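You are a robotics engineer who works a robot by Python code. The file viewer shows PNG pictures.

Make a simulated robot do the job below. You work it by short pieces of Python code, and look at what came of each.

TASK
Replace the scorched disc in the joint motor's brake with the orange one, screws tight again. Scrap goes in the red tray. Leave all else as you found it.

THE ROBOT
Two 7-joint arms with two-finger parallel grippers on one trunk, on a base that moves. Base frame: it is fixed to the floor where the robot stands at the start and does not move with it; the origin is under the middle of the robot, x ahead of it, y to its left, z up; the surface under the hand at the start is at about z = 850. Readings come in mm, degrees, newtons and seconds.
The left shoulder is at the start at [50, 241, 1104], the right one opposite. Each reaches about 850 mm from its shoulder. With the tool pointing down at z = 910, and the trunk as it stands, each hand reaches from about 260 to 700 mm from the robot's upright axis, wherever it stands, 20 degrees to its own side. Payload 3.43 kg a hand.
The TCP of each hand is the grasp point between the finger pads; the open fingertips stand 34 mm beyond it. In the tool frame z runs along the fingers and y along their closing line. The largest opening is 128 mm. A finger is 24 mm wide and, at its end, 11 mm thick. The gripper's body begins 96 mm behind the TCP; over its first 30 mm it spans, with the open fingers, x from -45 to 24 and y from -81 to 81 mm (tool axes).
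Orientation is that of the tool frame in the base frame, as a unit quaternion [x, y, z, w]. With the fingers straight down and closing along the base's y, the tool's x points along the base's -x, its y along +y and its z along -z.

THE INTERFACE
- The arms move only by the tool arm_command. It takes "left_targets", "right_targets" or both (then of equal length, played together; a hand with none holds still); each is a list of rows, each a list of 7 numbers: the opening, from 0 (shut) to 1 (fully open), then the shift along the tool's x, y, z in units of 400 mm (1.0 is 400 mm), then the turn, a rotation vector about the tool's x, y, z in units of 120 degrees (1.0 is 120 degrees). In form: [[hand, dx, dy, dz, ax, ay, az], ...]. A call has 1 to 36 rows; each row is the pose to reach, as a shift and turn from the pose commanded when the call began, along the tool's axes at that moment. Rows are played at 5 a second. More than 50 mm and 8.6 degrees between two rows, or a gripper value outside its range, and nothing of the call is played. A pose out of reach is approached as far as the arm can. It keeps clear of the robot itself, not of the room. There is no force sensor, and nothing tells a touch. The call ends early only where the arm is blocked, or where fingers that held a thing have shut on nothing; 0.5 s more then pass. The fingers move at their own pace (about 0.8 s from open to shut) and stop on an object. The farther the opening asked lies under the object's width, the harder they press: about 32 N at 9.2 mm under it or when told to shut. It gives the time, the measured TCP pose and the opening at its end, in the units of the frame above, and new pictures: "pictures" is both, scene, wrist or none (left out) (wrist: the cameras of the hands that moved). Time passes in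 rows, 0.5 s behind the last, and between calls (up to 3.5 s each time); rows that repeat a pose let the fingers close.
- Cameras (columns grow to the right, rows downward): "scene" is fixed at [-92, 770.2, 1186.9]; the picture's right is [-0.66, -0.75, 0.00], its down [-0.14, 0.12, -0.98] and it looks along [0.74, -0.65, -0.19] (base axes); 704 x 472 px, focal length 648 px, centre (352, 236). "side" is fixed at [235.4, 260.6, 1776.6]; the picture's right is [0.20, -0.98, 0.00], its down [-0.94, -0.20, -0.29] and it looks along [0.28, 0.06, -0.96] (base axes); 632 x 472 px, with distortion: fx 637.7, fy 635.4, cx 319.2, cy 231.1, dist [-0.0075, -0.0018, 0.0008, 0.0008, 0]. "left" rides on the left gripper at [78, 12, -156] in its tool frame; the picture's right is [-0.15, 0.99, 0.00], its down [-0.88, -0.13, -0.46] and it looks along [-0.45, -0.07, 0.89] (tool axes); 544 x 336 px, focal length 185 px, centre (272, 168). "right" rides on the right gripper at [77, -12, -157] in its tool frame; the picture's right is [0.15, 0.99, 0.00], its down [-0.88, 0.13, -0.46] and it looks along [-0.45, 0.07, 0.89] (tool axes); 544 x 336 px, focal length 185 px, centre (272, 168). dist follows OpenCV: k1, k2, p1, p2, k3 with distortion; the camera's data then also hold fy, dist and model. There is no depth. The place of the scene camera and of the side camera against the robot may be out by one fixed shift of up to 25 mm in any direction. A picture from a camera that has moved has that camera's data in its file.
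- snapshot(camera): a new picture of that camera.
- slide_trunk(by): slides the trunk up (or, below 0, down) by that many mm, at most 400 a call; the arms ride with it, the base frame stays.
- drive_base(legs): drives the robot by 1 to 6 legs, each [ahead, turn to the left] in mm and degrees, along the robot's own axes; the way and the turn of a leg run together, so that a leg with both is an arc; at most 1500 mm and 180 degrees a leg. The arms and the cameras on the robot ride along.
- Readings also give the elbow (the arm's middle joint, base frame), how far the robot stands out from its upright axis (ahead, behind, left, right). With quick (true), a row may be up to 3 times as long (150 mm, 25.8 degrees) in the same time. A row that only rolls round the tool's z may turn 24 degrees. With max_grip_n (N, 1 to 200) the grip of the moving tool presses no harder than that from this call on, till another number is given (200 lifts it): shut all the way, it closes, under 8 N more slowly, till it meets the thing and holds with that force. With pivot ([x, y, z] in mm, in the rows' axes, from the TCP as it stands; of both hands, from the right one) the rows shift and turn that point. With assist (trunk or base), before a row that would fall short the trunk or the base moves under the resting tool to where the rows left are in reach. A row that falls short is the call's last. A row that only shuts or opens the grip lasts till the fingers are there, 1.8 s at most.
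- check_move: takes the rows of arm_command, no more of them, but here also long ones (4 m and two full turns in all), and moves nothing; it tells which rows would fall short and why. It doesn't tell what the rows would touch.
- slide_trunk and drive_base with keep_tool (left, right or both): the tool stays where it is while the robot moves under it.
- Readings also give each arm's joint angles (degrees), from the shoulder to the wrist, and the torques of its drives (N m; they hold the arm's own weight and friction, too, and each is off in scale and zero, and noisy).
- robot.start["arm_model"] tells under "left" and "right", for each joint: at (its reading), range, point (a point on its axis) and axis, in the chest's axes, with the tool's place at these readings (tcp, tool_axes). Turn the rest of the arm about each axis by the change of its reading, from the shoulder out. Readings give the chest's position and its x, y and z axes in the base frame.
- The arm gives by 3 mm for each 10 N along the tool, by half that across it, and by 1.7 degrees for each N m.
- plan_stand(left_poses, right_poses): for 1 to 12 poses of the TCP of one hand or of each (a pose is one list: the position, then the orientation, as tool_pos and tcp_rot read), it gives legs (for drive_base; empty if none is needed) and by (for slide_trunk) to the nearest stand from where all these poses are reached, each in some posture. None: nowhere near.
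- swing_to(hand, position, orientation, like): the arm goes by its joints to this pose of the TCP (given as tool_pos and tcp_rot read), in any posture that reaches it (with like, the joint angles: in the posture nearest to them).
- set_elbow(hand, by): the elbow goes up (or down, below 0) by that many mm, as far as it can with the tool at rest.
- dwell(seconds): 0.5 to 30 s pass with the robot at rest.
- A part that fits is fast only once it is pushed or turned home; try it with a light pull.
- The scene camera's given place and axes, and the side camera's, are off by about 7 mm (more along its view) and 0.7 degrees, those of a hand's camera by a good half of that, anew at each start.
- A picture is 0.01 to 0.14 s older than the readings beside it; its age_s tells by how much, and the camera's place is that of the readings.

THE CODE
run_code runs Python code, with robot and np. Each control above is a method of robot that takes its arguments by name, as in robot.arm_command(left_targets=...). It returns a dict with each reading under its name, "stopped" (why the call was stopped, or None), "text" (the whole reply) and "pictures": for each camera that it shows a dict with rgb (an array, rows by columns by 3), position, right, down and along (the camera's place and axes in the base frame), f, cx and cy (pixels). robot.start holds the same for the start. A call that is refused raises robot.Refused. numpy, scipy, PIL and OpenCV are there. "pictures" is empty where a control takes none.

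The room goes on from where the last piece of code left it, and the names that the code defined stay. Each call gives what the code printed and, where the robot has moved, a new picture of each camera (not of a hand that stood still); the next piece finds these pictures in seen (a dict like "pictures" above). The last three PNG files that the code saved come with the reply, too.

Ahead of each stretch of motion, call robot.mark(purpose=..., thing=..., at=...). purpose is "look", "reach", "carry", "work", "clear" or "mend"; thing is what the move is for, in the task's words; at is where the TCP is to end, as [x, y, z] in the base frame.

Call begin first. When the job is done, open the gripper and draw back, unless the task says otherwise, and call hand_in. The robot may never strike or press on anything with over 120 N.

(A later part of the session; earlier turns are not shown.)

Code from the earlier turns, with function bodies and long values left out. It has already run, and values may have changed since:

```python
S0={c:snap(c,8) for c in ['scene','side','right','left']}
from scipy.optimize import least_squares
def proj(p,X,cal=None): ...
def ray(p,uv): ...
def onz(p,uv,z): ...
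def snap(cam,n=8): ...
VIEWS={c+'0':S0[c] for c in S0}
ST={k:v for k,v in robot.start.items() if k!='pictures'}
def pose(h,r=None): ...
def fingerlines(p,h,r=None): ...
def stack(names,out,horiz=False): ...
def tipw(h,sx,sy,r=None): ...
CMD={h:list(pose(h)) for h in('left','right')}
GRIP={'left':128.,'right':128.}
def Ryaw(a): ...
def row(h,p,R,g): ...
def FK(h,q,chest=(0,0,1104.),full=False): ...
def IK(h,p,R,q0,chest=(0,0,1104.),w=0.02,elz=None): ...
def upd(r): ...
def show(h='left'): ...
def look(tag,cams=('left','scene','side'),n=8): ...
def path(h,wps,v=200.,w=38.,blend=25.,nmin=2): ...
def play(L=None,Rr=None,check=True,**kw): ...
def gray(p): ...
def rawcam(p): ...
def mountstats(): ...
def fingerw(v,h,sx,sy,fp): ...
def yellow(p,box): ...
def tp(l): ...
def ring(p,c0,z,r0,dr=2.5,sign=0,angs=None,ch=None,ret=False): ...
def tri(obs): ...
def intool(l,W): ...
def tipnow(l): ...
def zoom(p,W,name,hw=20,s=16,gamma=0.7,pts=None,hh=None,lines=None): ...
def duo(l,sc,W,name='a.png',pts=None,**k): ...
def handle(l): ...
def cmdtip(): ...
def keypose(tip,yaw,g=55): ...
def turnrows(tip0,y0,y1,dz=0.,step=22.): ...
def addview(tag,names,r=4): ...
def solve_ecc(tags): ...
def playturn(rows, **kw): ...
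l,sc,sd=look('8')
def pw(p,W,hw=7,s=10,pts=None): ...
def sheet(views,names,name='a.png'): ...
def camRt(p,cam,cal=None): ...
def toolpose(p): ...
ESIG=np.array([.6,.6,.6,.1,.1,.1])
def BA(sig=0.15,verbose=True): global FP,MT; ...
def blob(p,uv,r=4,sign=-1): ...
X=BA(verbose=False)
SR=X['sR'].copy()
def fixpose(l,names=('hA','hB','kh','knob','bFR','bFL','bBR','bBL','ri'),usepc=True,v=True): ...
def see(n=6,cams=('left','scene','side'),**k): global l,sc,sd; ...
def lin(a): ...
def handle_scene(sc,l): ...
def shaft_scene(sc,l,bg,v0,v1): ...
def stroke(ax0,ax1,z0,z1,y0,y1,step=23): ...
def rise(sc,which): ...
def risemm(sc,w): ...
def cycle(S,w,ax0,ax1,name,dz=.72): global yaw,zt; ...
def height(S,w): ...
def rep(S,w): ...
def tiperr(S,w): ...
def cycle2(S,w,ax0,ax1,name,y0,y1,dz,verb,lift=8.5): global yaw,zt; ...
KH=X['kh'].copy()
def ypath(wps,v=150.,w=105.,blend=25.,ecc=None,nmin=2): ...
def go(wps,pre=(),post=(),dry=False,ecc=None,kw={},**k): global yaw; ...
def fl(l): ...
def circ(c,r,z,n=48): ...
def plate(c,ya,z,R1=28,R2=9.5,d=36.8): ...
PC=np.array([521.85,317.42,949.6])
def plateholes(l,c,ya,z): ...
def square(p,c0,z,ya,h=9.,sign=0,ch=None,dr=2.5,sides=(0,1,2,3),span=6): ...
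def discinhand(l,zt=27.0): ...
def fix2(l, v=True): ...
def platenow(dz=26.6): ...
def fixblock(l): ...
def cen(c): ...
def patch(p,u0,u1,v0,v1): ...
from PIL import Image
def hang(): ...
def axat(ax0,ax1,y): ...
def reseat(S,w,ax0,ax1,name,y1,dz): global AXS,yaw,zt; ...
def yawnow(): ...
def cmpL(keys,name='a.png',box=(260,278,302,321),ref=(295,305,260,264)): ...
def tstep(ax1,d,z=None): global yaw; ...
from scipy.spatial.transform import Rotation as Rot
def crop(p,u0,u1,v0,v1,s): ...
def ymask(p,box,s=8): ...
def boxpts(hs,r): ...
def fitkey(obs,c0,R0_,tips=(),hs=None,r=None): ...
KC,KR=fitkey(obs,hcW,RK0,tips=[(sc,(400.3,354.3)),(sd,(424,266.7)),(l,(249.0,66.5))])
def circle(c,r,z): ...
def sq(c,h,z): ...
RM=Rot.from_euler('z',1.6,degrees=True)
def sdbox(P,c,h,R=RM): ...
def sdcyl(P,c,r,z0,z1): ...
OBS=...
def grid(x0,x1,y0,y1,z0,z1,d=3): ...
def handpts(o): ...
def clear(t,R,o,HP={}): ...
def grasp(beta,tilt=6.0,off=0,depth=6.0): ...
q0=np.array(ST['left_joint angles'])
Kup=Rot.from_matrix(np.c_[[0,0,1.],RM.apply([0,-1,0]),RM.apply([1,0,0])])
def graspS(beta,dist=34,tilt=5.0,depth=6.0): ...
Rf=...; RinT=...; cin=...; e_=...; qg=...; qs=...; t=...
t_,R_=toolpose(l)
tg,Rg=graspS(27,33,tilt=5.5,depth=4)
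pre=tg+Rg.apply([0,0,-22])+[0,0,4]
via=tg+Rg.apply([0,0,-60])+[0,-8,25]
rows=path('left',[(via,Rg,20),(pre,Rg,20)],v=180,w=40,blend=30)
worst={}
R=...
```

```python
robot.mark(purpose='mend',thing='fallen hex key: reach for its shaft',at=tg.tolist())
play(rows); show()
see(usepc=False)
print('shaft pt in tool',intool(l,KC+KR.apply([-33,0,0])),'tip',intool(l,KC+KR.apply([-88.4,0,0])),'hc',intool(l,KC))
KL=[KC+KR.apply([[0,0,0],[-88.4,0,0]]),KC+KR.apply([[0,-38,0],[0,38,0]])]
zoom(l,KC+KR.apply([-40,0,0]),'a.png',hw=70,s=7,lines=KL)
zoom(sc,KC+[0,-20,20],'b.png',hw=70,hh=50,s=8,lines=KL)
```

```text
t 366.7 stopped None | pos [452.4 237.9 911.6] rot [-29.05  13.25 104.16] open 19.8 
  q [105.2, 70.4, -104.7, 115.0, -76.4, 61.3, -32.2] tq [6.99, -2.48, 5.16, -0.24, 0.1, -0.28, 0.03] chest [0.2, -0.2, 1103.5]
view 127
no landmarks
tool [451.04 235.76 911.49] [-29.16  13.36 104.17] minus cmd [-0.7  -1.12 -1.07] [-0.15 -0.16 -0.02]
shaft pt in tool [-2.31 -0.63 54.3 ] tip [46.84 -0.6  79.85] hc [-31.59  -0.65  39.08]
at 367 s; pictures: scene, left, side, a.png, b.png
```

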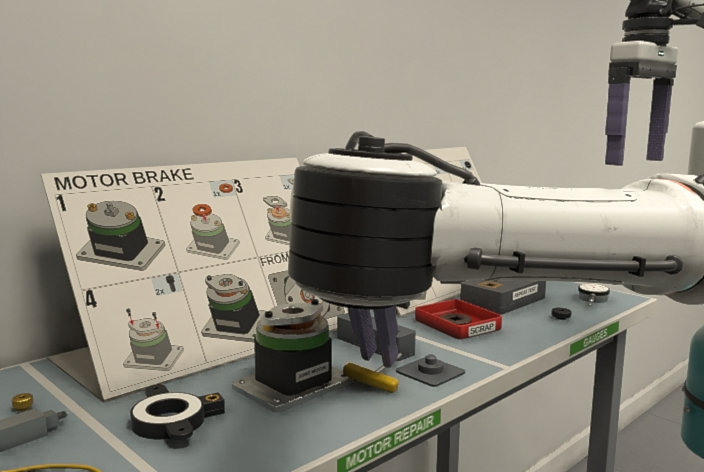

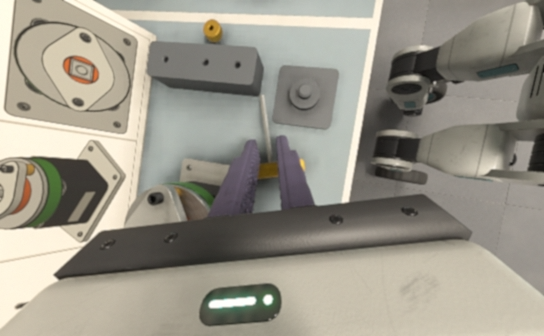

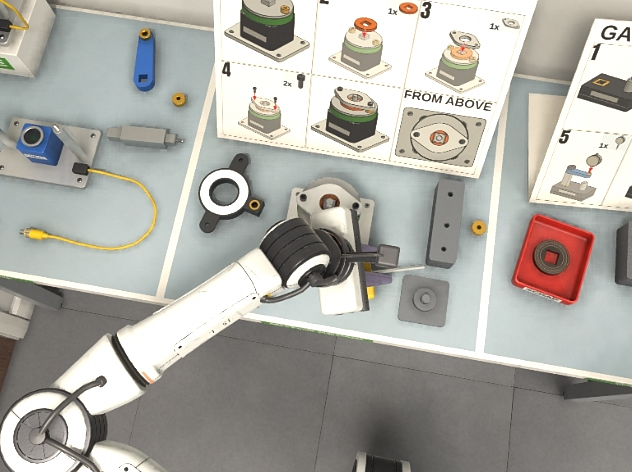

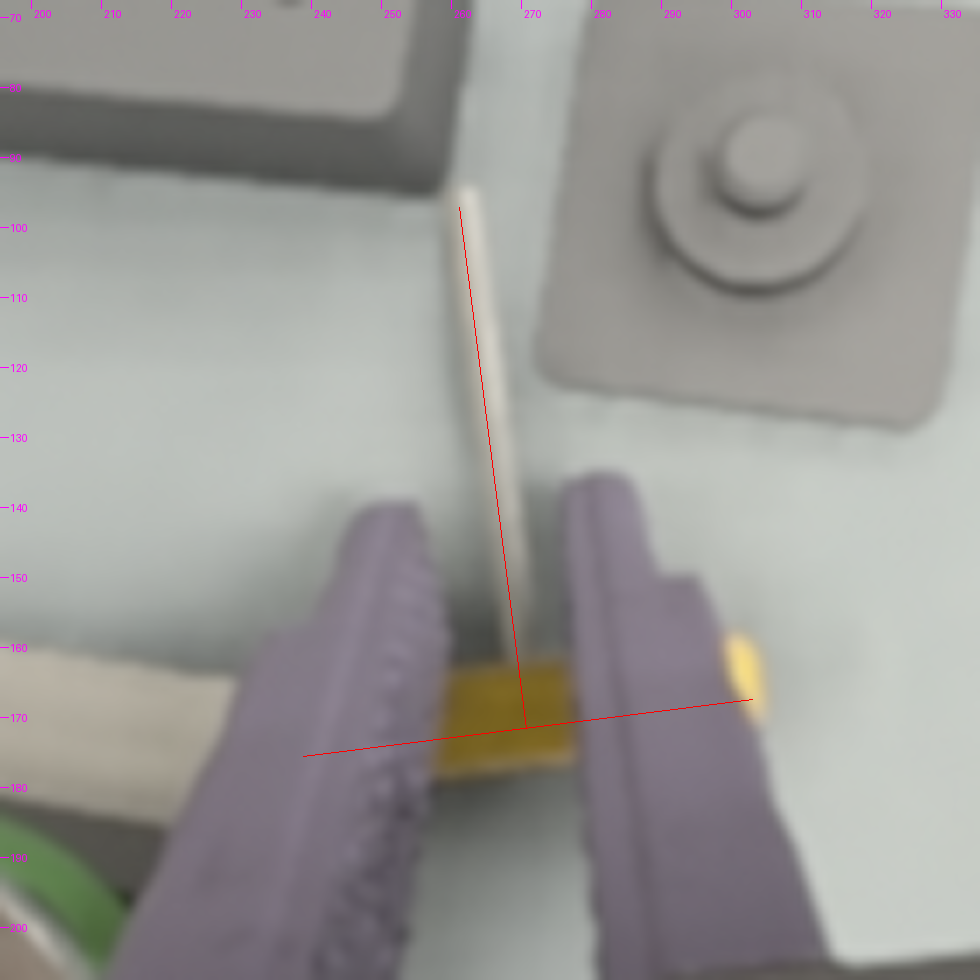

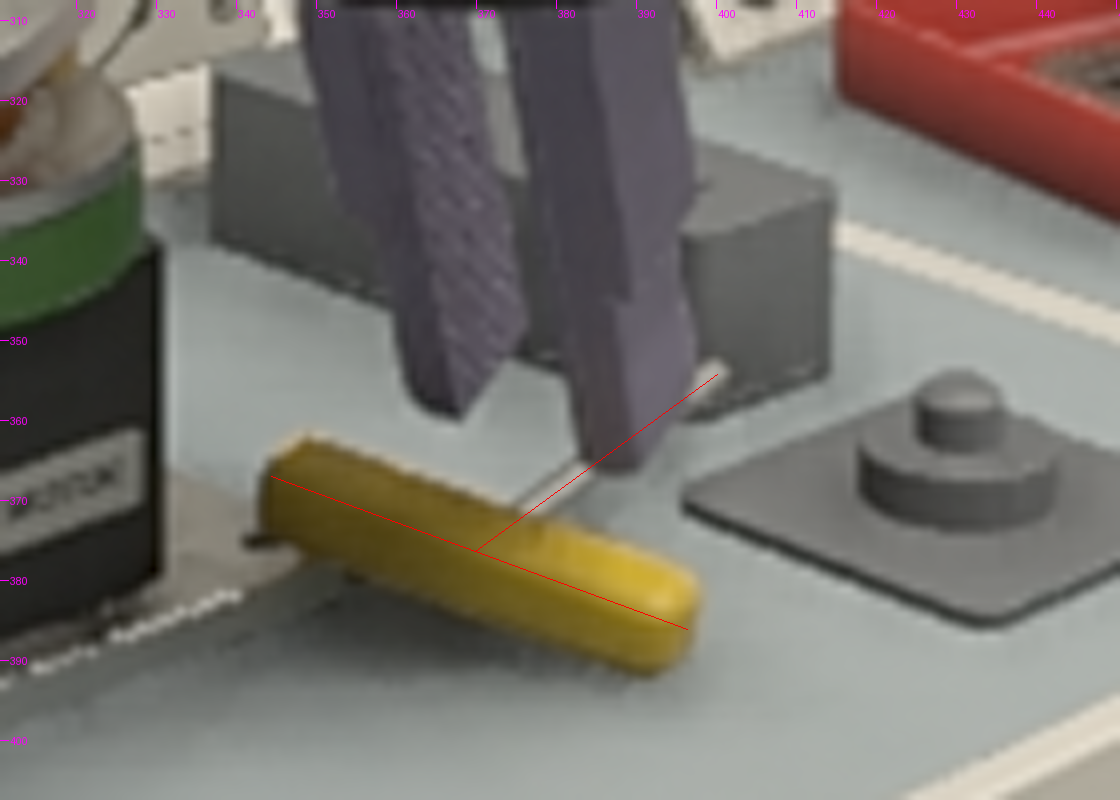

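```python
print(ESIG)
for n in ('kh','hA','hB','knob','bBR','sR'):
    uv=proj(l,X[n]); b=blob(l,uv,5); b=blob(l,b,4); print(n,uv,b,blob.q)
zoom(l,X['hA'],'a.png',hw=70,hh=50,s=8,pts=[X[n] for n in ('kh','hA','hB','knob')])
```

```text
[0.6 0.6 0.6 0.1 0.1 0.1]
kh [164.42  61.33] (165.7, 58.99) (np.float64(80.43678232308761), np.float64(2.460969952869114))
hA [204.69  64.46] (205.81, 62.05) (np.float64(84.2903287067579), np.float64(3.0712761227261494))
hB [236.18  66.91] (237.42, 64.68) (np.float64(92.85061394125769), np.float64(1.9547971361569338))
knob [209.84  29.56] (210.94, 27.51) (np.float64(97.67484929144295), np.float64(3.653590826680687))
bBR [187.41 169.21] (188.01, 167.46) (np.float64(63.05874696326259), np.float64(5.338818698193647))
sR [151.89 202.6 ] (152.33, 198.48) (np.float64(56.83384284935087), np.float64(3.4338766052474416))
at 367 s; pictures: a.png
```

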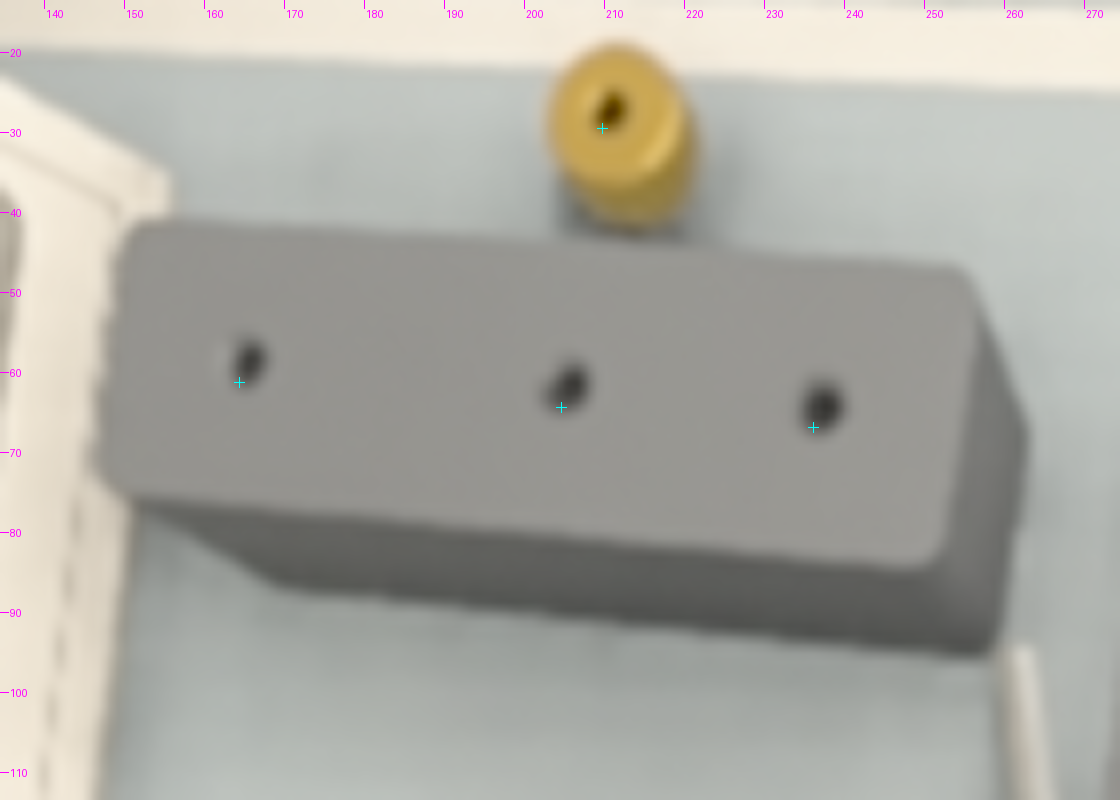

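```python
def fixwide(l,names,r=4,sig=np.array([1.2,1.2,1.2,.2,.2,.2]),extra=()):
    l['err']=np.zeros(6); P=[];U=[]
    for n in names:
        uv=proj(l,X[n]); b=blob(l,uv,r+1); b=blob(l,b,r); P.append(X[n]); U.append(b)
    for w,uv in extra: P.append(w); U.append(uv)
    def f(e):
        l['err']=e; return np.concatenate([e/sig,((proj(l,np.array(P))-np.array(U))/.25).ravel()])
    s=least_squares(f,np.zeros(6),loss='soft_l1',f_scale=1.5); l['err']=s.x; print('fix',s.x,'res',s.fun[6:]*.25); tp(l)
fixwide(l,('kh','hA','hB','knob','bBR','sR'))
l126=VIEWS['left126']
print('tip',tri([(sc,(400.5,353.8)),(sd,(424.2,266.7)),(l126,(248.7,66.6)),(l,(261.8,93.8))]))
print('shaft pt in tool',intool(l,KC+KR.apply([-33,0,0])),'tip',intool(l,KC+KR.apply([-88.4,0,0])),'hc',intool(l,KC))
t,R=toolpose(l); o=19.8/2; FL=[]
for s_ in(-1,1):
    FL.append(t+R.apply([[12,s_*o,-20],[12,s_*o,34],[-12,s_*o,34],[-12,s_*o,-20]]))
    FL.append(t+R.apply([[12,s_*o,34],[12,s_*(o+11),34],[-12,s_*(o+11),34],[-12,s_*o,34]]))
zoom(l,KC+KR.apply([-40,0,0]),'a.png',hw=60,s=8,lines=KL+FL)
zoom(sc,KC+[0,-20,20],'b.png',hw=45,hh=35,s=13,lines=KL+FL)
p=VIEWS['scene112']; zoom(p,np.array([521,354,1035]),'c.png',hw=25,hh=25,s=16)
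```

```text
fix [ 0.31  2.68 -0.18 -0.22 -0.11  0.16] res [-0.1  -0.01 -0.    0.06 -0.15 -0.13  0.13  0.11 -0.04 -0.34  0.09  0.2 ]
tool [451.35 238.44 911.32] [-29.45  13.45 104.29] minus cmd [-0.39  1.56 -1.24] [-0.37 -0.28  0.15]
  resid [[-0.47, -0.02], [0.08, -0.37], [-0.82, -0.66], [-0.09, 0.91]]
tip [480.52 163.02 862.92]
shaft pt in tool [-0.22  0.58 55.17] tip [48.84  0.78 80.91] hc [-29.44   0.45  39.83]
at 367 s; pictures: a.png, b.png, c.png
```

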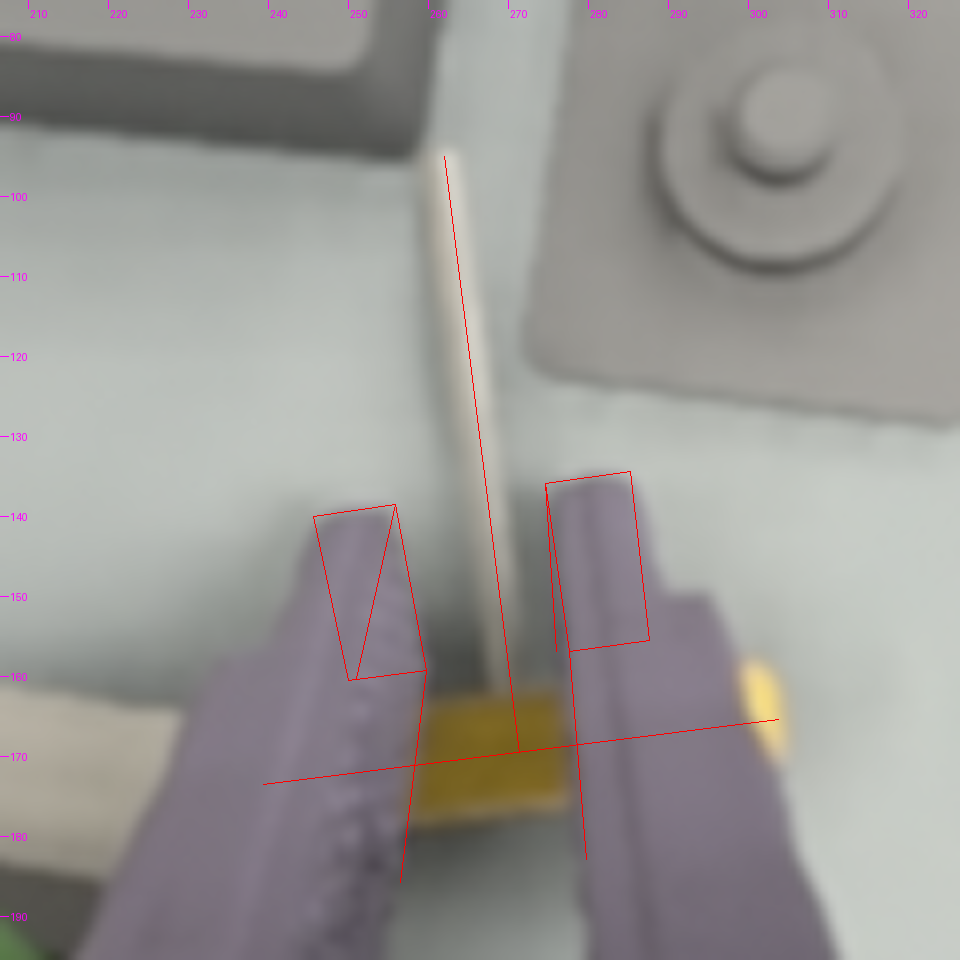

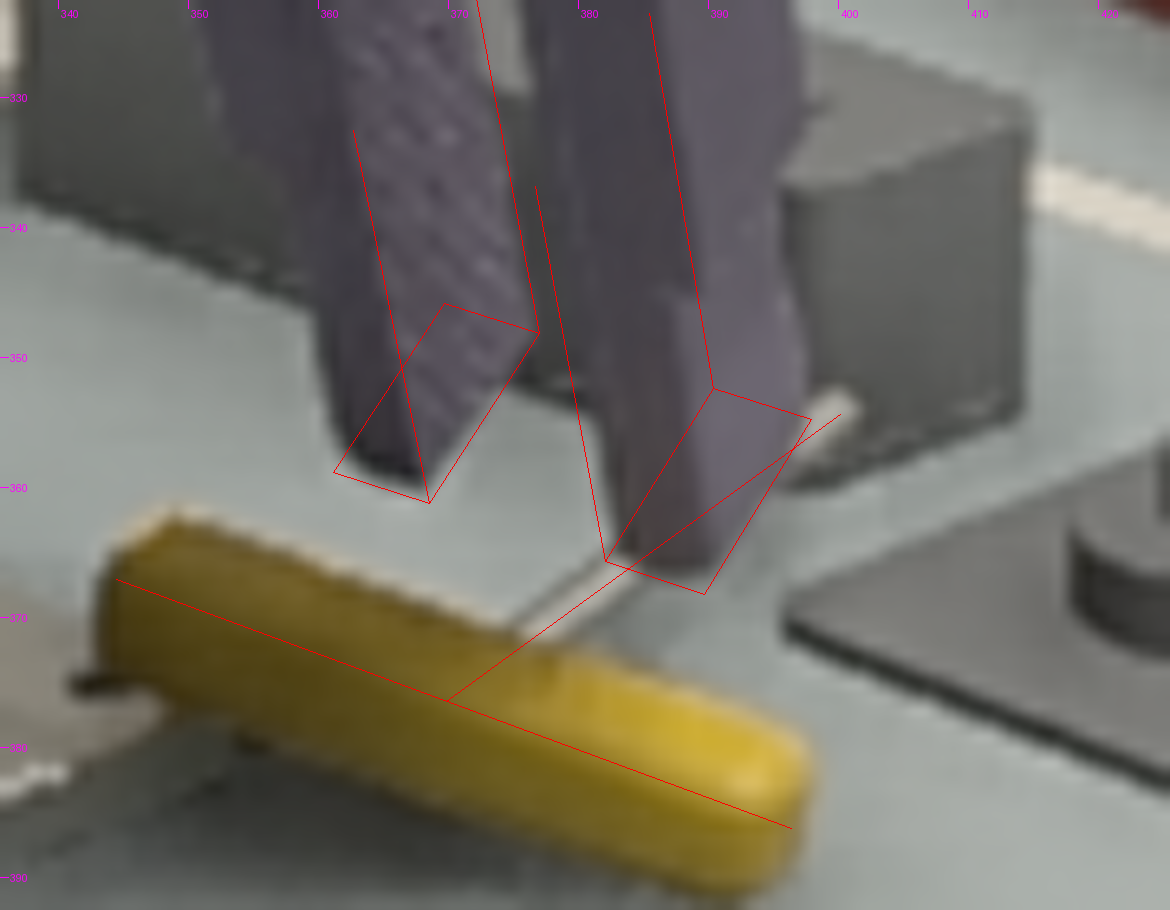

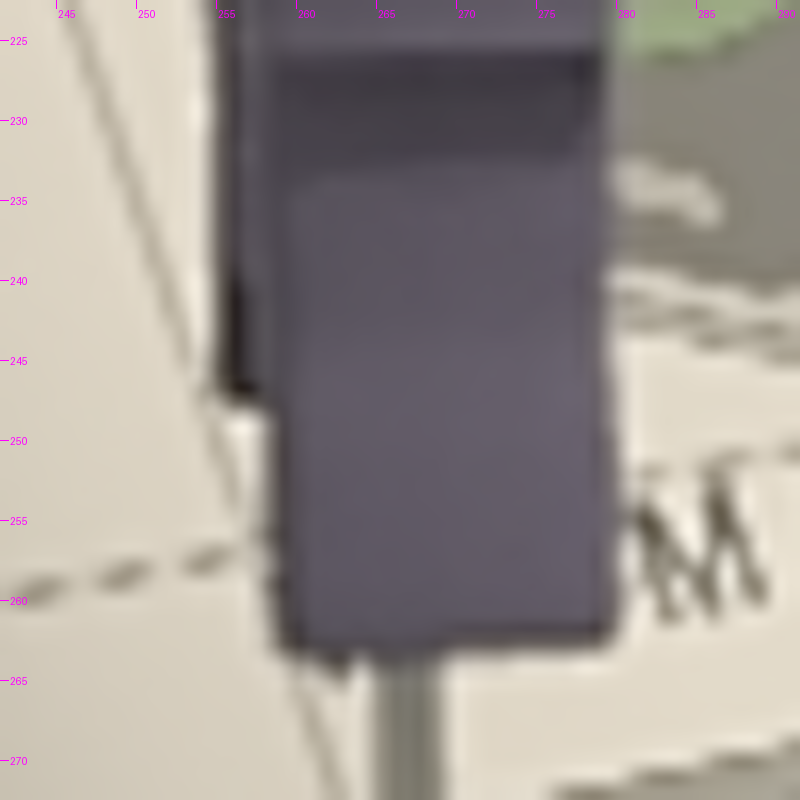

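```python
tg2=tg+[0.0,-0.8,0.2]
rows=path('left',[(tg2,Rg,19)],v=45)+[(tg2,Rg,19),(tg2,Rg,0)]
robot.mark(purpose='mend',thing='fallen hex key: grip its shaft',at=tg2.tolist())
play(rows,max_grip_n=200); show()
see(usepc=False); fixwide(l,('kh','hA','hB','knob'))
print('shaft pt in tool',intool(l,KC+KR.apply([-33,0,0])))
zoom(l,KC+KR.apply([-40,0,0]),'a.png',hw=70,s=7,lines=KL)
zoom(sc,KC+[0,-20,20],'b.png',hw=45,hh=35,s=13,lines=KL)
zoom(sd,KC+[0,-20,20],'c.png',hw=60,hh=45,s=9,lines=KL)
```

```text
t 368.7 stopped None | pos [455.6 226.9 889.7] rot [-29.05  13.25 104.16] open 4.3 
  q [102.3, 68.3, -105.7, 114.7, -79.1, 57.7, -30.7] tq [7.06, -2.13, 4.99, -0.24, 0.08, -0.32, 0.04] chest [0.2, -0.2, 1103.5]
view 128
fix ['knob'] [ 1.01  1.63 -0.08  0.01 -0.    0.1 ] rms 0.05
tool [455.86 226.84 889.09] [-29.14  13.34 104.38] minus cmd [-0.74 -0.32 -0.16] [-0.14 -0.11  0.18]
fix [ 1.39  2.15  0.1  -0.01  0.04 -0.  ] res [-0.03 -0.01 -0.04  0.13 -0.15 -0.    0.19 -0.08]
tool [456.25 227.35 889.27] [-29.1   13.41 104.3 ] minus cmd [-0.36  0.2   0.02] [-0.16 -0.07  0.08]
shaft pt in tool [-0.62 -0.47 30.03]
at 369 s; pictures: scene, left, side, a.png, b.png, c.png
```

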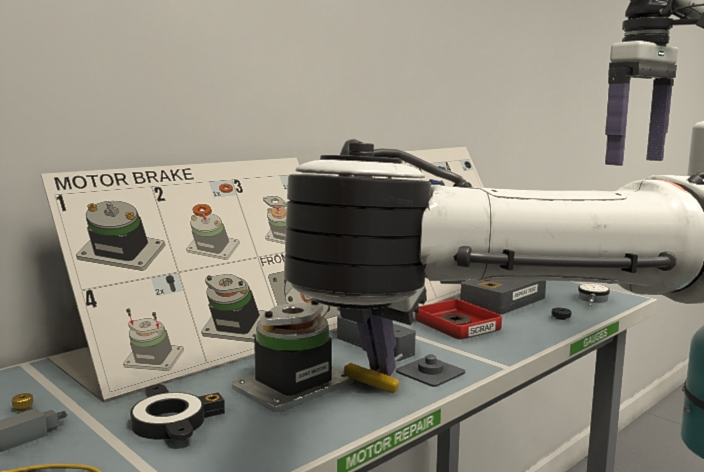

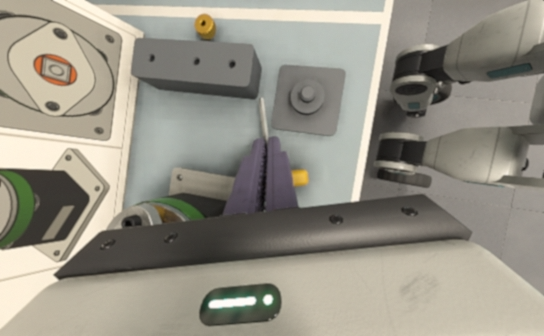

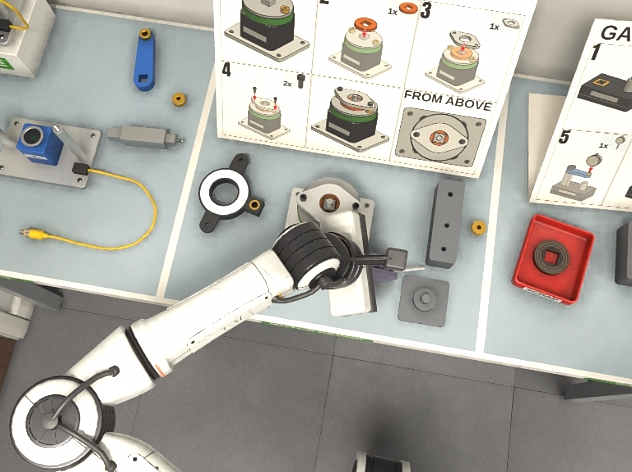

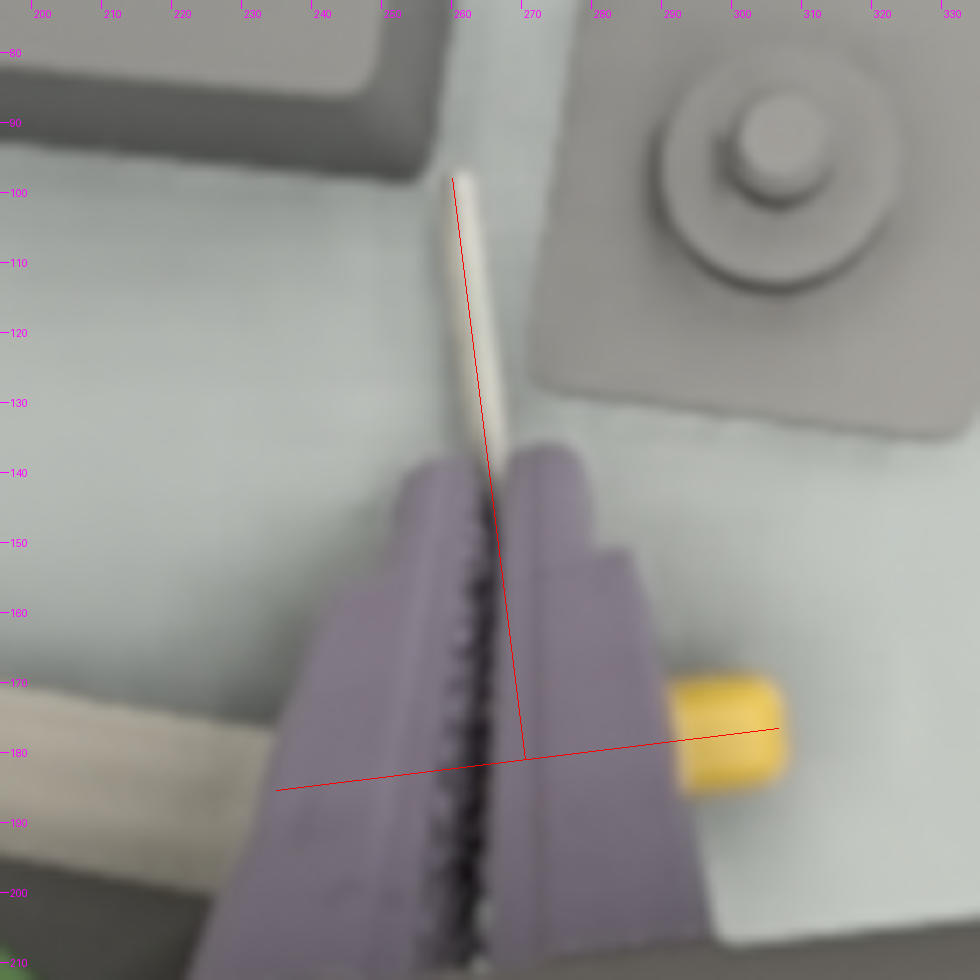

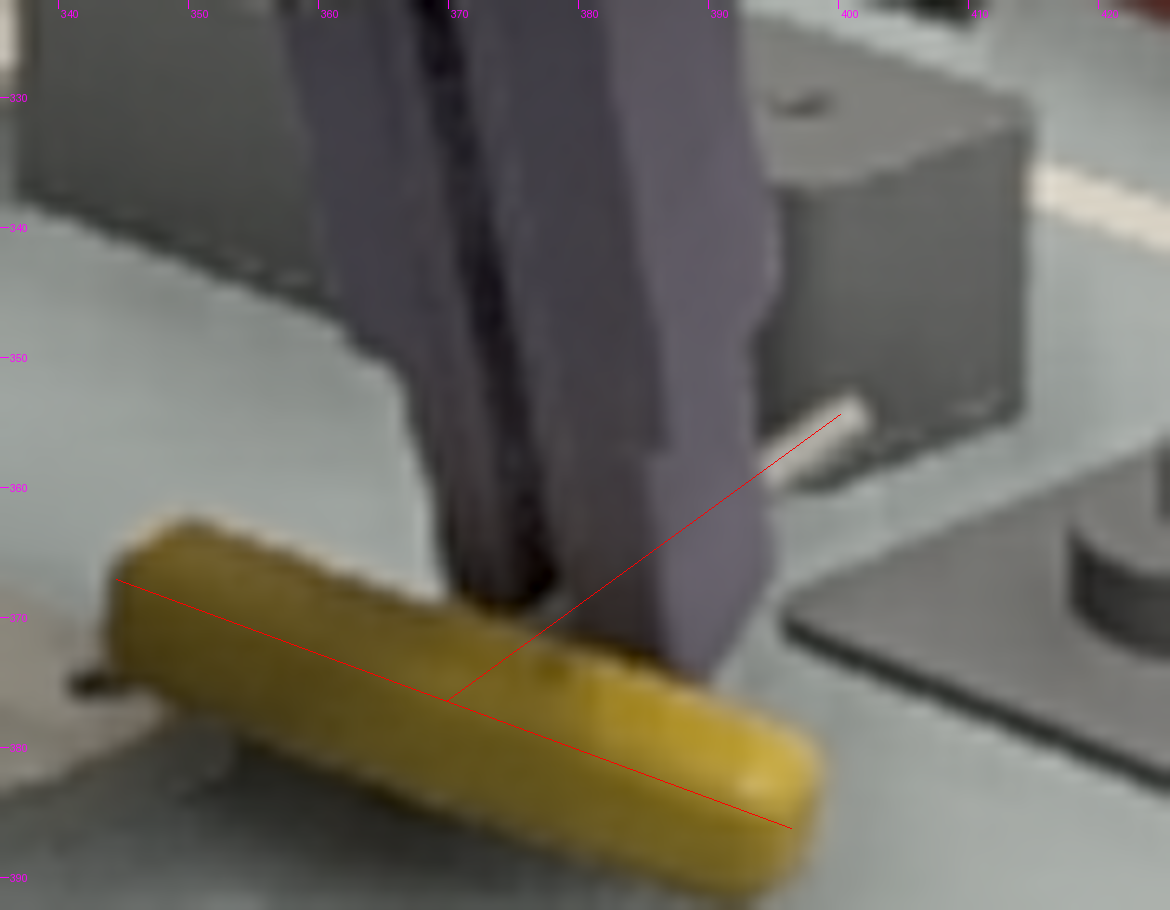

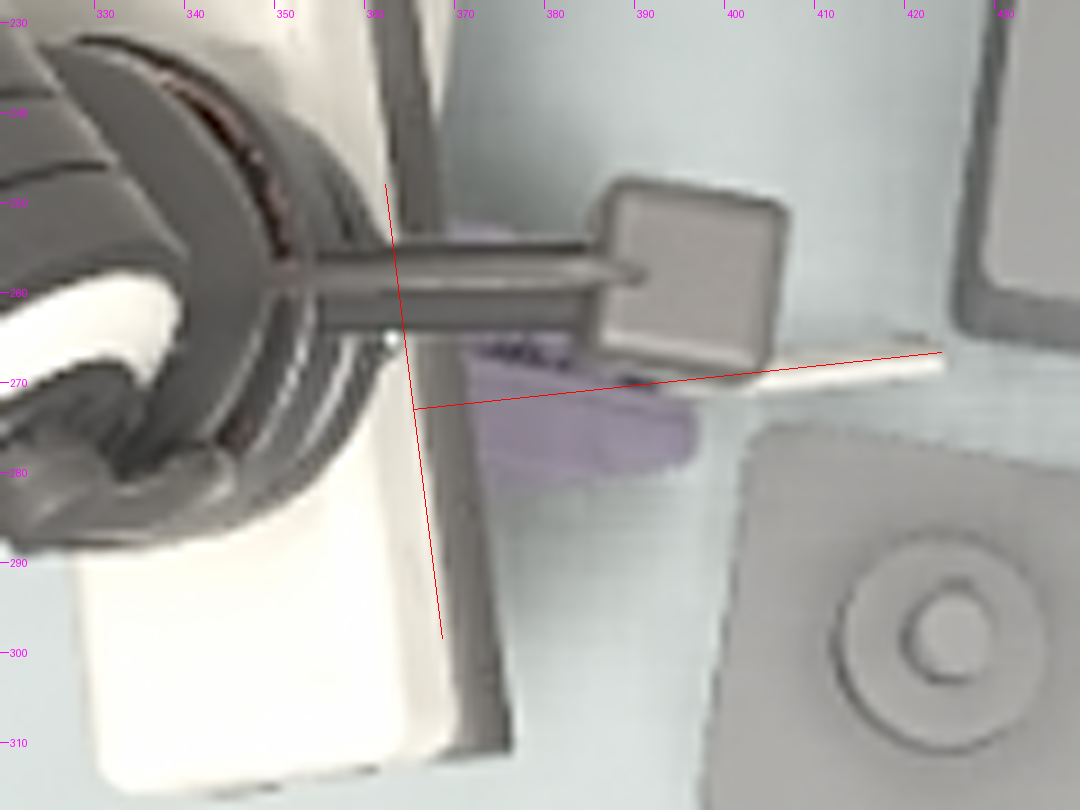

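```python
t,R=toolpose(l)
cin=R.inv().apply(KC+[0,0,.3]-t); tin=R.inv().apply(np.array([480.5,163.0,862.8])-t); cin[1]=tin[1]=0.1
xin=(cin-tin)/np.linalg.norm(cin-tin); yin=np.array([0,-1.,0]); RinT=Rot.from_matrix(np.c_[xin,yin,np.cross(xin,yin)])
Rf=Kup*RinT.inv(); print(cin,tin,Rf.as_matrix().T)
def upose(tip,R=None): R=Rf if R is None else R; return np.asarray(tip,float)-R.apply(tin)
del OBS['handle']
OBS['poster']=lambda P:((612+(P[:,2]-850)*0.3)-P[:,0])*.95
KP=np.vstack([cin+RinT.apply(grid(-9,9,-38,38,-9,9,6)),np.linspace(cin,tin,20)])
from scipy.spatial.transform import Slerp
sl=Slerp([0,1],Rot.concatenate([Rg,Rf]))
wps=[(tg2+[-4,-4,50],Rg,0),(np.array([535,150,985.]),Rf,0),(upose([KH[0],KH[1],915]),Rf,0),(upose([KH[0],KH[1],893]),Rf,0)]
rows=path('left',wps,v=100,w=36,blend=20)
worst={}; q=np.array(ST['left_joint angles'])
for p,R,g in rows:
    c=clear(p,R,5); P=p+R.apply(KP)
    for k in c: worst[k]=min(worst.get(k,1e9),c[k]); worst['key_'+k]=min(worst.get('key_'+k,1e9),round(float(OBS[k](P).min()),1))
    q,e_=IK('left',p,R,q); print(np.round(p+R.apply(tin)),np.round(q),round(e_,1),min(c.values()),round(min(float(f(P).min()) for f in OBS.values()),1))
print(len(rows),worst)
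print(robot.check_move(left_targets=[row('left',*e) for e in rows])['text'][:600])
print(robot.check_move(left_targets=[row('left',*e) for e in rows+[(upose([KH[0],KH[1],853.5]),Rf,0)]])['text'][:600])
```

```text
[-29.77   0.1   14.56] [48.94  0.1  55.08] [[-0.46 -0.01 -0.89]
 [-0.03  1.    0.  ]
 [ 0.89  0.02 -0.46]]
[480. 162. 866.] [ 103.   68. -105.  115.  -79.   59.  -31.] 0.0 5.9 2.0
[479. 161. 878.] [ 104.   68. -105.  115.  -78.   60.  -30.] 0.0 17.5 8.7
[478. 160. 894.] [ 106.   68. -104.  115.  -76.   62.  -30.] 0.0 30.6 13.6
[477. 158. 903.] [ 107.   68. -103.  115.  -76.   63.  -29.] 0.0 34.8 17.3
[477. 156. 906.] [ 109.   66. -103.  116.  -79.   66.  -31.] 0.0 38.6 19.0
[478. 153. 907.] [ 110.   63. -103.  116.  -82.   68.  -32.] 0.0 41.9 20.3
[481. 150. 907.] [ 111.   60. -103.  117.  -85.   69.  -34.] 0.0 44.8 23.2
[483. 148. 906.] [ 112.   58. -104.  118.  -89.   70.  -36.] 0.0 43.6 21.0
[486. 147. 904.] [ 113.   56. -104.  118.  -92.   72.  -37.] 0.0 42.5 19.1
[489. 147. 903.] [ 114.   53. -105.  119.  -96.   73.  -39.] 0.0 41.8 17.7
[493. 146. 902.] [ 114.   51. -106.  120.  -99.   74.  -41.] 0.0 41.9 16.6
[497. 146. 901.] [ 115.   49. -107.  121. -103.   74.  -43.] 0.0 43.0 15.8
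[502. 147. 901.] [ 116.   47. -108.  122. -107.   75.  -45.] 0.0 44.4 15.3
[507. 147. 900.] [ 116.   46. -109.  123. -111.   76.  -47.] 0.0 46.2 15.2
[512. 148. 901.] [ 117.   44. -110.  125. -115.   76.  -50.] 0.0 48.3 15.6
[518. 149. 902.] [ 117.   42. -112.  126. -119.   77.  -52.] 0.0 50.8 16.3
[525. 149. 903.] [ 118.   41. -113.  127. -123.   77.  -54.] 0.0 53.7 17.6
[531. 150. 904.] [ 118.   40. -115.  128. -128.   77.  -57.] 0.0 56.9 19.3
[539. 150. 907.] [ 118.   39. -117.  128. -132.   77.  -60.] 0.0 60.7 21.7
[549. 149. 910.] [ 119.   37. -119.  129. -137.   77.  -63.] 0.0 65.4 25.2
[560. 149. 913.] [ 119.   37. -121.  129. -142.   76.  -66.] 0.0 69.6 28.1
[571. 149. 916.] [ 119.   36. -123.  128. -147.   74.  -69.] 0.0 66.6 30.4
[582. 147. 915.] [ 118.   35. -123.  126. -147.   73.  -69.] 0.0 56.1 30.0
[593. 145. 907.] [ 117.   34. -124.  123. -148.   72.  -69.] 0.0 43.5 22.2
[593. 145. 897.] [ 115.   34. -124.  123. -150.   72.  -68.] 0.0 40.1 11.7
[593. 145. 893.] [ 115.   34. -125.  123. -151.   72.  -68.] 0.0 39.0 7.8
26 {'body': 33.4, 'key_body': 13.4, 'ring': 29.1, 'key_ring': 19.0, 'ear': 14.9, 'key_ear': 25.1, 'foot': 23.2, 'key_foot': 2.0, 'table': 5.9, 'key_table': 3.8, 'block': 41.8, 'key_block': 7.7, 'stand': 14.6, 'key_stand': 13.0, 'poster': 39.0, 'key_poster': 29.9}
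every row is in reach
every row is in reach
at 369 s; pictures: scene, side
```

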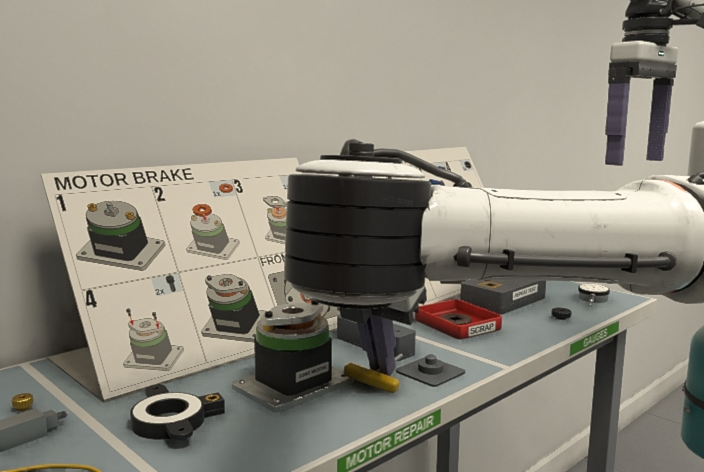

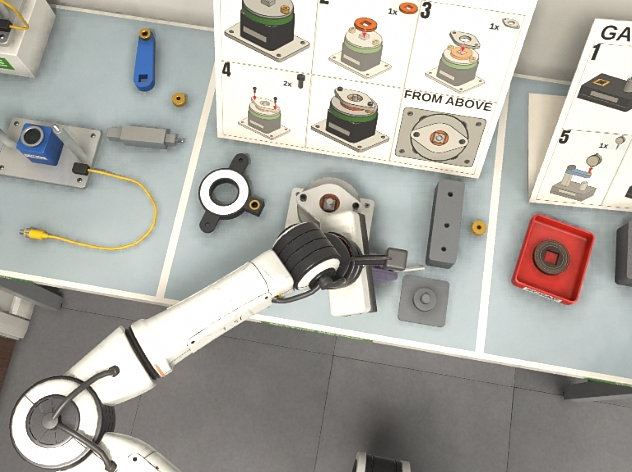

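```python
wps=[(tg2+[-4,-4,60],Rg,0),(np.array([540,150,995.]),Rf,0),(upose([KH[0],KH[1],920]),Rf,0),(upose([KH[0],KH[1],892]),Rf,0)]
rows=path('left',wps,v=100,w=36,blend=20)
robot.mark(purpose='mend',thing='fallen hex key: stand it back in its block',at=upose([KH[0],KH[1],853.9]).tolist())
play(rows); show()
see(usepc=False,names=('hA','hB','knob'))
t,R=toolpose(l); tipw_=t+R.apply(tin); print('tip-KH',tipw_-KH)
KL=[t+R.apply([tin,cin]),t+R.apply(cin+RinT.apply([[0,-38,0],[0,38,0]]))]
zoom(l,KH+[0,0,20],'a.png',hw=60,s=8,lines=KL,pts=[X[n] for n in ('kh','hA','hB','knob')])
zoom(sc,KH+[0,0,45],'b.png',hw=50,hh=50,s=10,lines=KL,pts=[KH])
zoom(sd,KH+[0,0,45],'c.png',hw=45,hh=45,s=10,lines=KL,pts=[KH])
```

```text
t 374.2 stopped None | pos [567.  143.3 959.9] rot [  0.96 -62.93   1.45] open 4.1 
  q [112.9, 34.0, -123.3, 123.0, -151.6, 73.0, -68.3] tq [8.95, -1.54, 4.47, -1.92, -0.66, 0.32, 0.05] chest [-0.4, 0.0, 1106.4]
view 129
fix ['hA', 'hB', 'knob'] [ 0.07  0.82  0.26  0.02  0.17 -0.04] rms 0.47
tool [566.4  143.34 959.58] [  0.92 -62.65   1.5 ] minus cmd [-0.48 -0.46 -1.15] [0.   0.1  0.08]
tip-KH [-0.6  -0.42  5.54]
at 374 s; pictures: scene, left, side, a.png, b.png, c.png
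```

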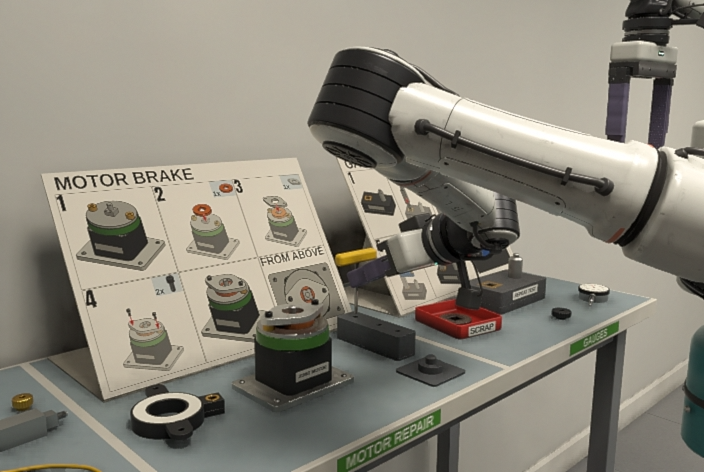

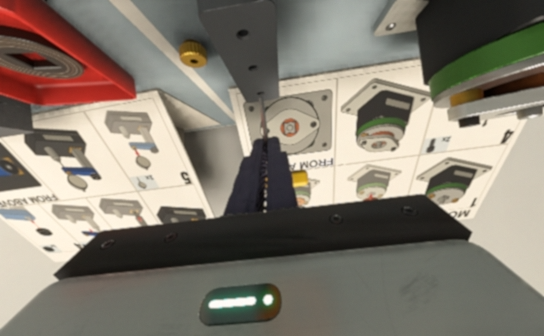

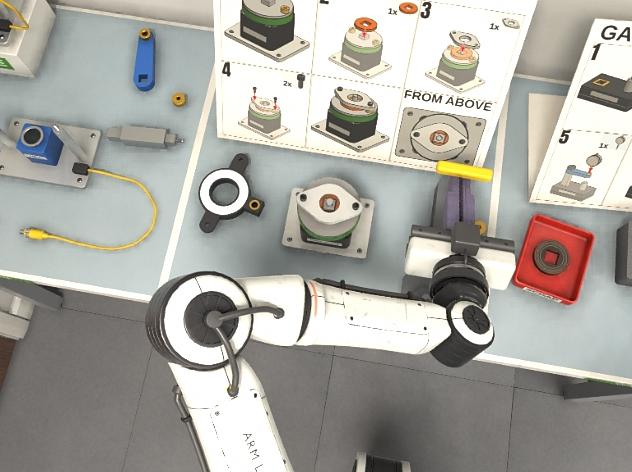

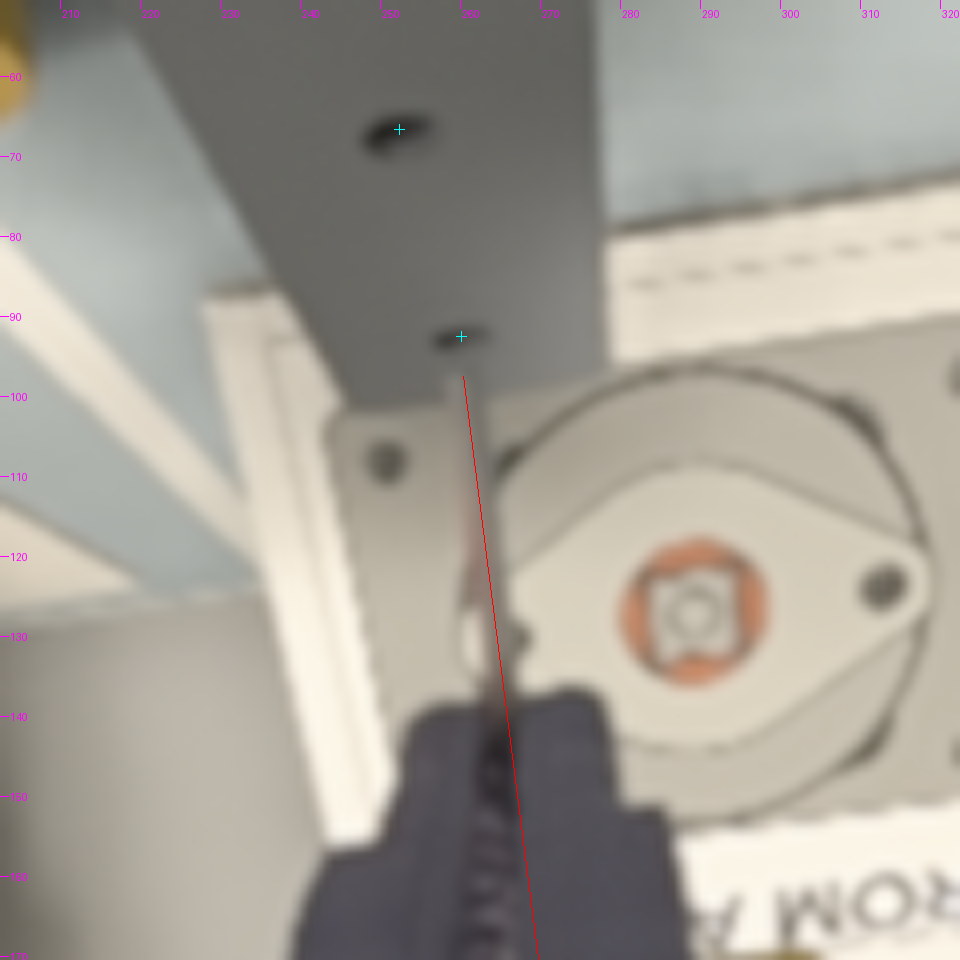

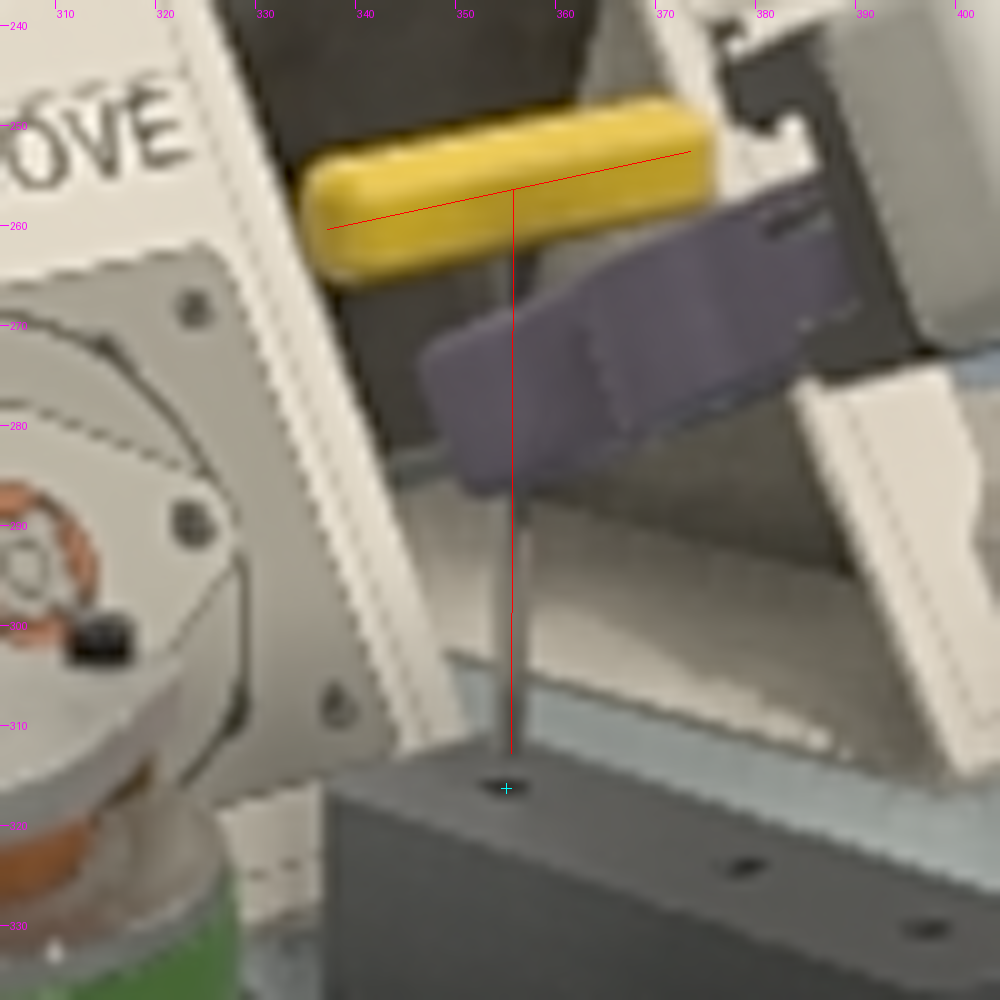

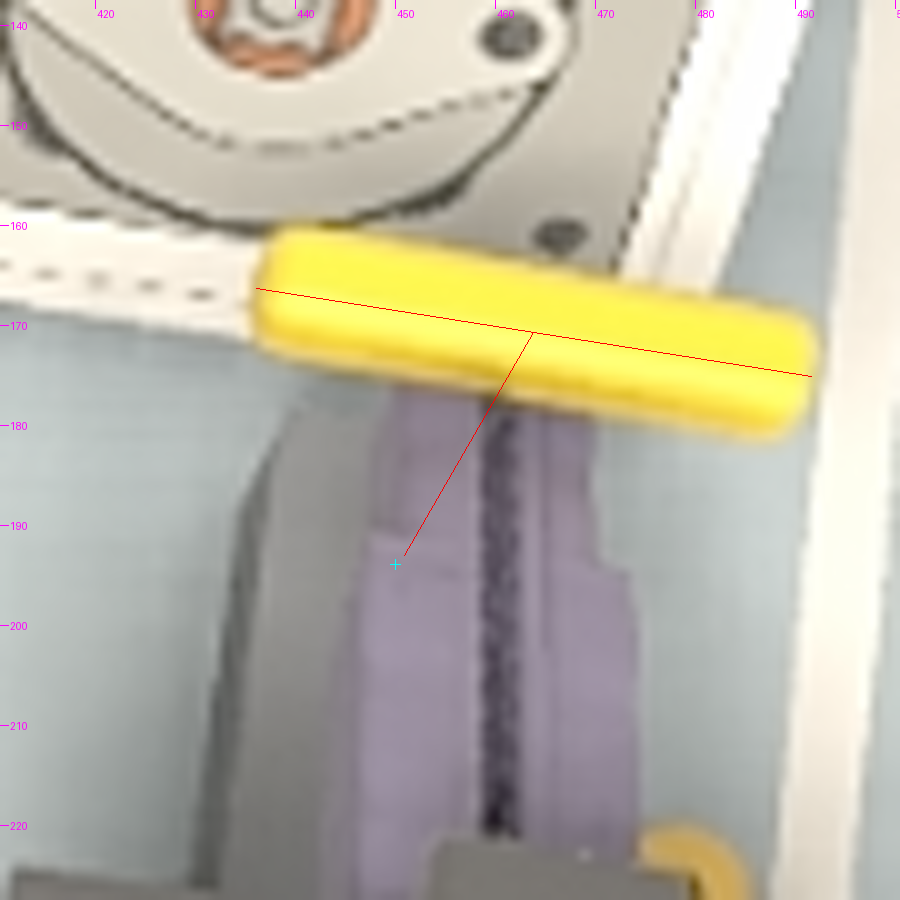

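```python
kxy=KH[:2]+[0.5,0.25]
hb0=cen(ymask(l,(285,160,320,195)))[0]
robot.mark(purpose='mend',thing='fallen hex key: lower it into its hole in the block',at=upose([*kxy,854.2]).tolist())
play(path('left',[(upose([*kxy,880]),Rf,0)],v=25))
see(usepc=False,names=('hA','hB','knob'))
t,R=toolpose(l); d=t+R.apply(tin)-KH; hb=cen(ymask(l,(285,160,320,195)))[0]; print('tip-KH',d,hb-hb0,ST['left_joint torques'])
if d[2]<-3.2 and np.linalg.norm(hb-hb0)<0.8 and not ST['stopped']:
    play(path('left',[(upose([*kxy,854.2]),Rf,0)],v=40))
    see(usepc=False,names=('hA','hB','knob'))
    t,R=toolpose(l); d=t+R.apply(tin)-KH; hb=cen(ymask(l,(285,160,320,195)))[0]; print('tip-KH',d,hb-hb0,ST['left_joint torques'])
show()
KL=[t+R.apply([tin,cin]),t+R.apply(cin+RinT.apply([[0,-38,0],[0,38,0]]))]
zoom(l,KH+[0,0,20],'a.png',hw=60,s=8,lines=KL,pts=[KH])
Image.fromarray(np.hstack([crop(sc,315,405,245,335,8),crop(S0['scene'],315,405,245,335,8)])).save('b.png')
```

```text
view 130
no landmarks
tool [567.82 143.81 949.89] [  0.84 -62.84   1.53] minus cmd [ 0.45 -0.24  1.16] [-0.07 -0.09  0.05]
tip-KH [ 1.06 -0.06 -4.07] [-0.01 -0.26] [8.49, -1.36, 4.42, -1.51, -0.76, 0.32, 0.06]
view 131
no landmarks
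tool [567.93 144.58 924.82] [  0.79 -63.05   1.63] minus cmd [0.56 0.53 1.89] [-0.16 -0.3   0.11]
tip-KH [  1.41   0.63 -29.04] [-0.06 -0.59] [8.37, -0.78, 3.76, -0.9, -0.35, 0.53, 0.01]
t 377.0 stopped None | pos [566.8 144.9 924.3] rot [  0.72 -63.18   1.57] open 4.1 
  q [108.7, 32.8, -126.1, 121.8, -157.6, 73.2, -64.3] tq [8.37, -0.78, 3.76, -0.9, -0.35, 0.53, 0.01] chest [0.3, 0.3, 1105.4]
at 377 s; pictures: scene, left, side, a.png, b.png
```

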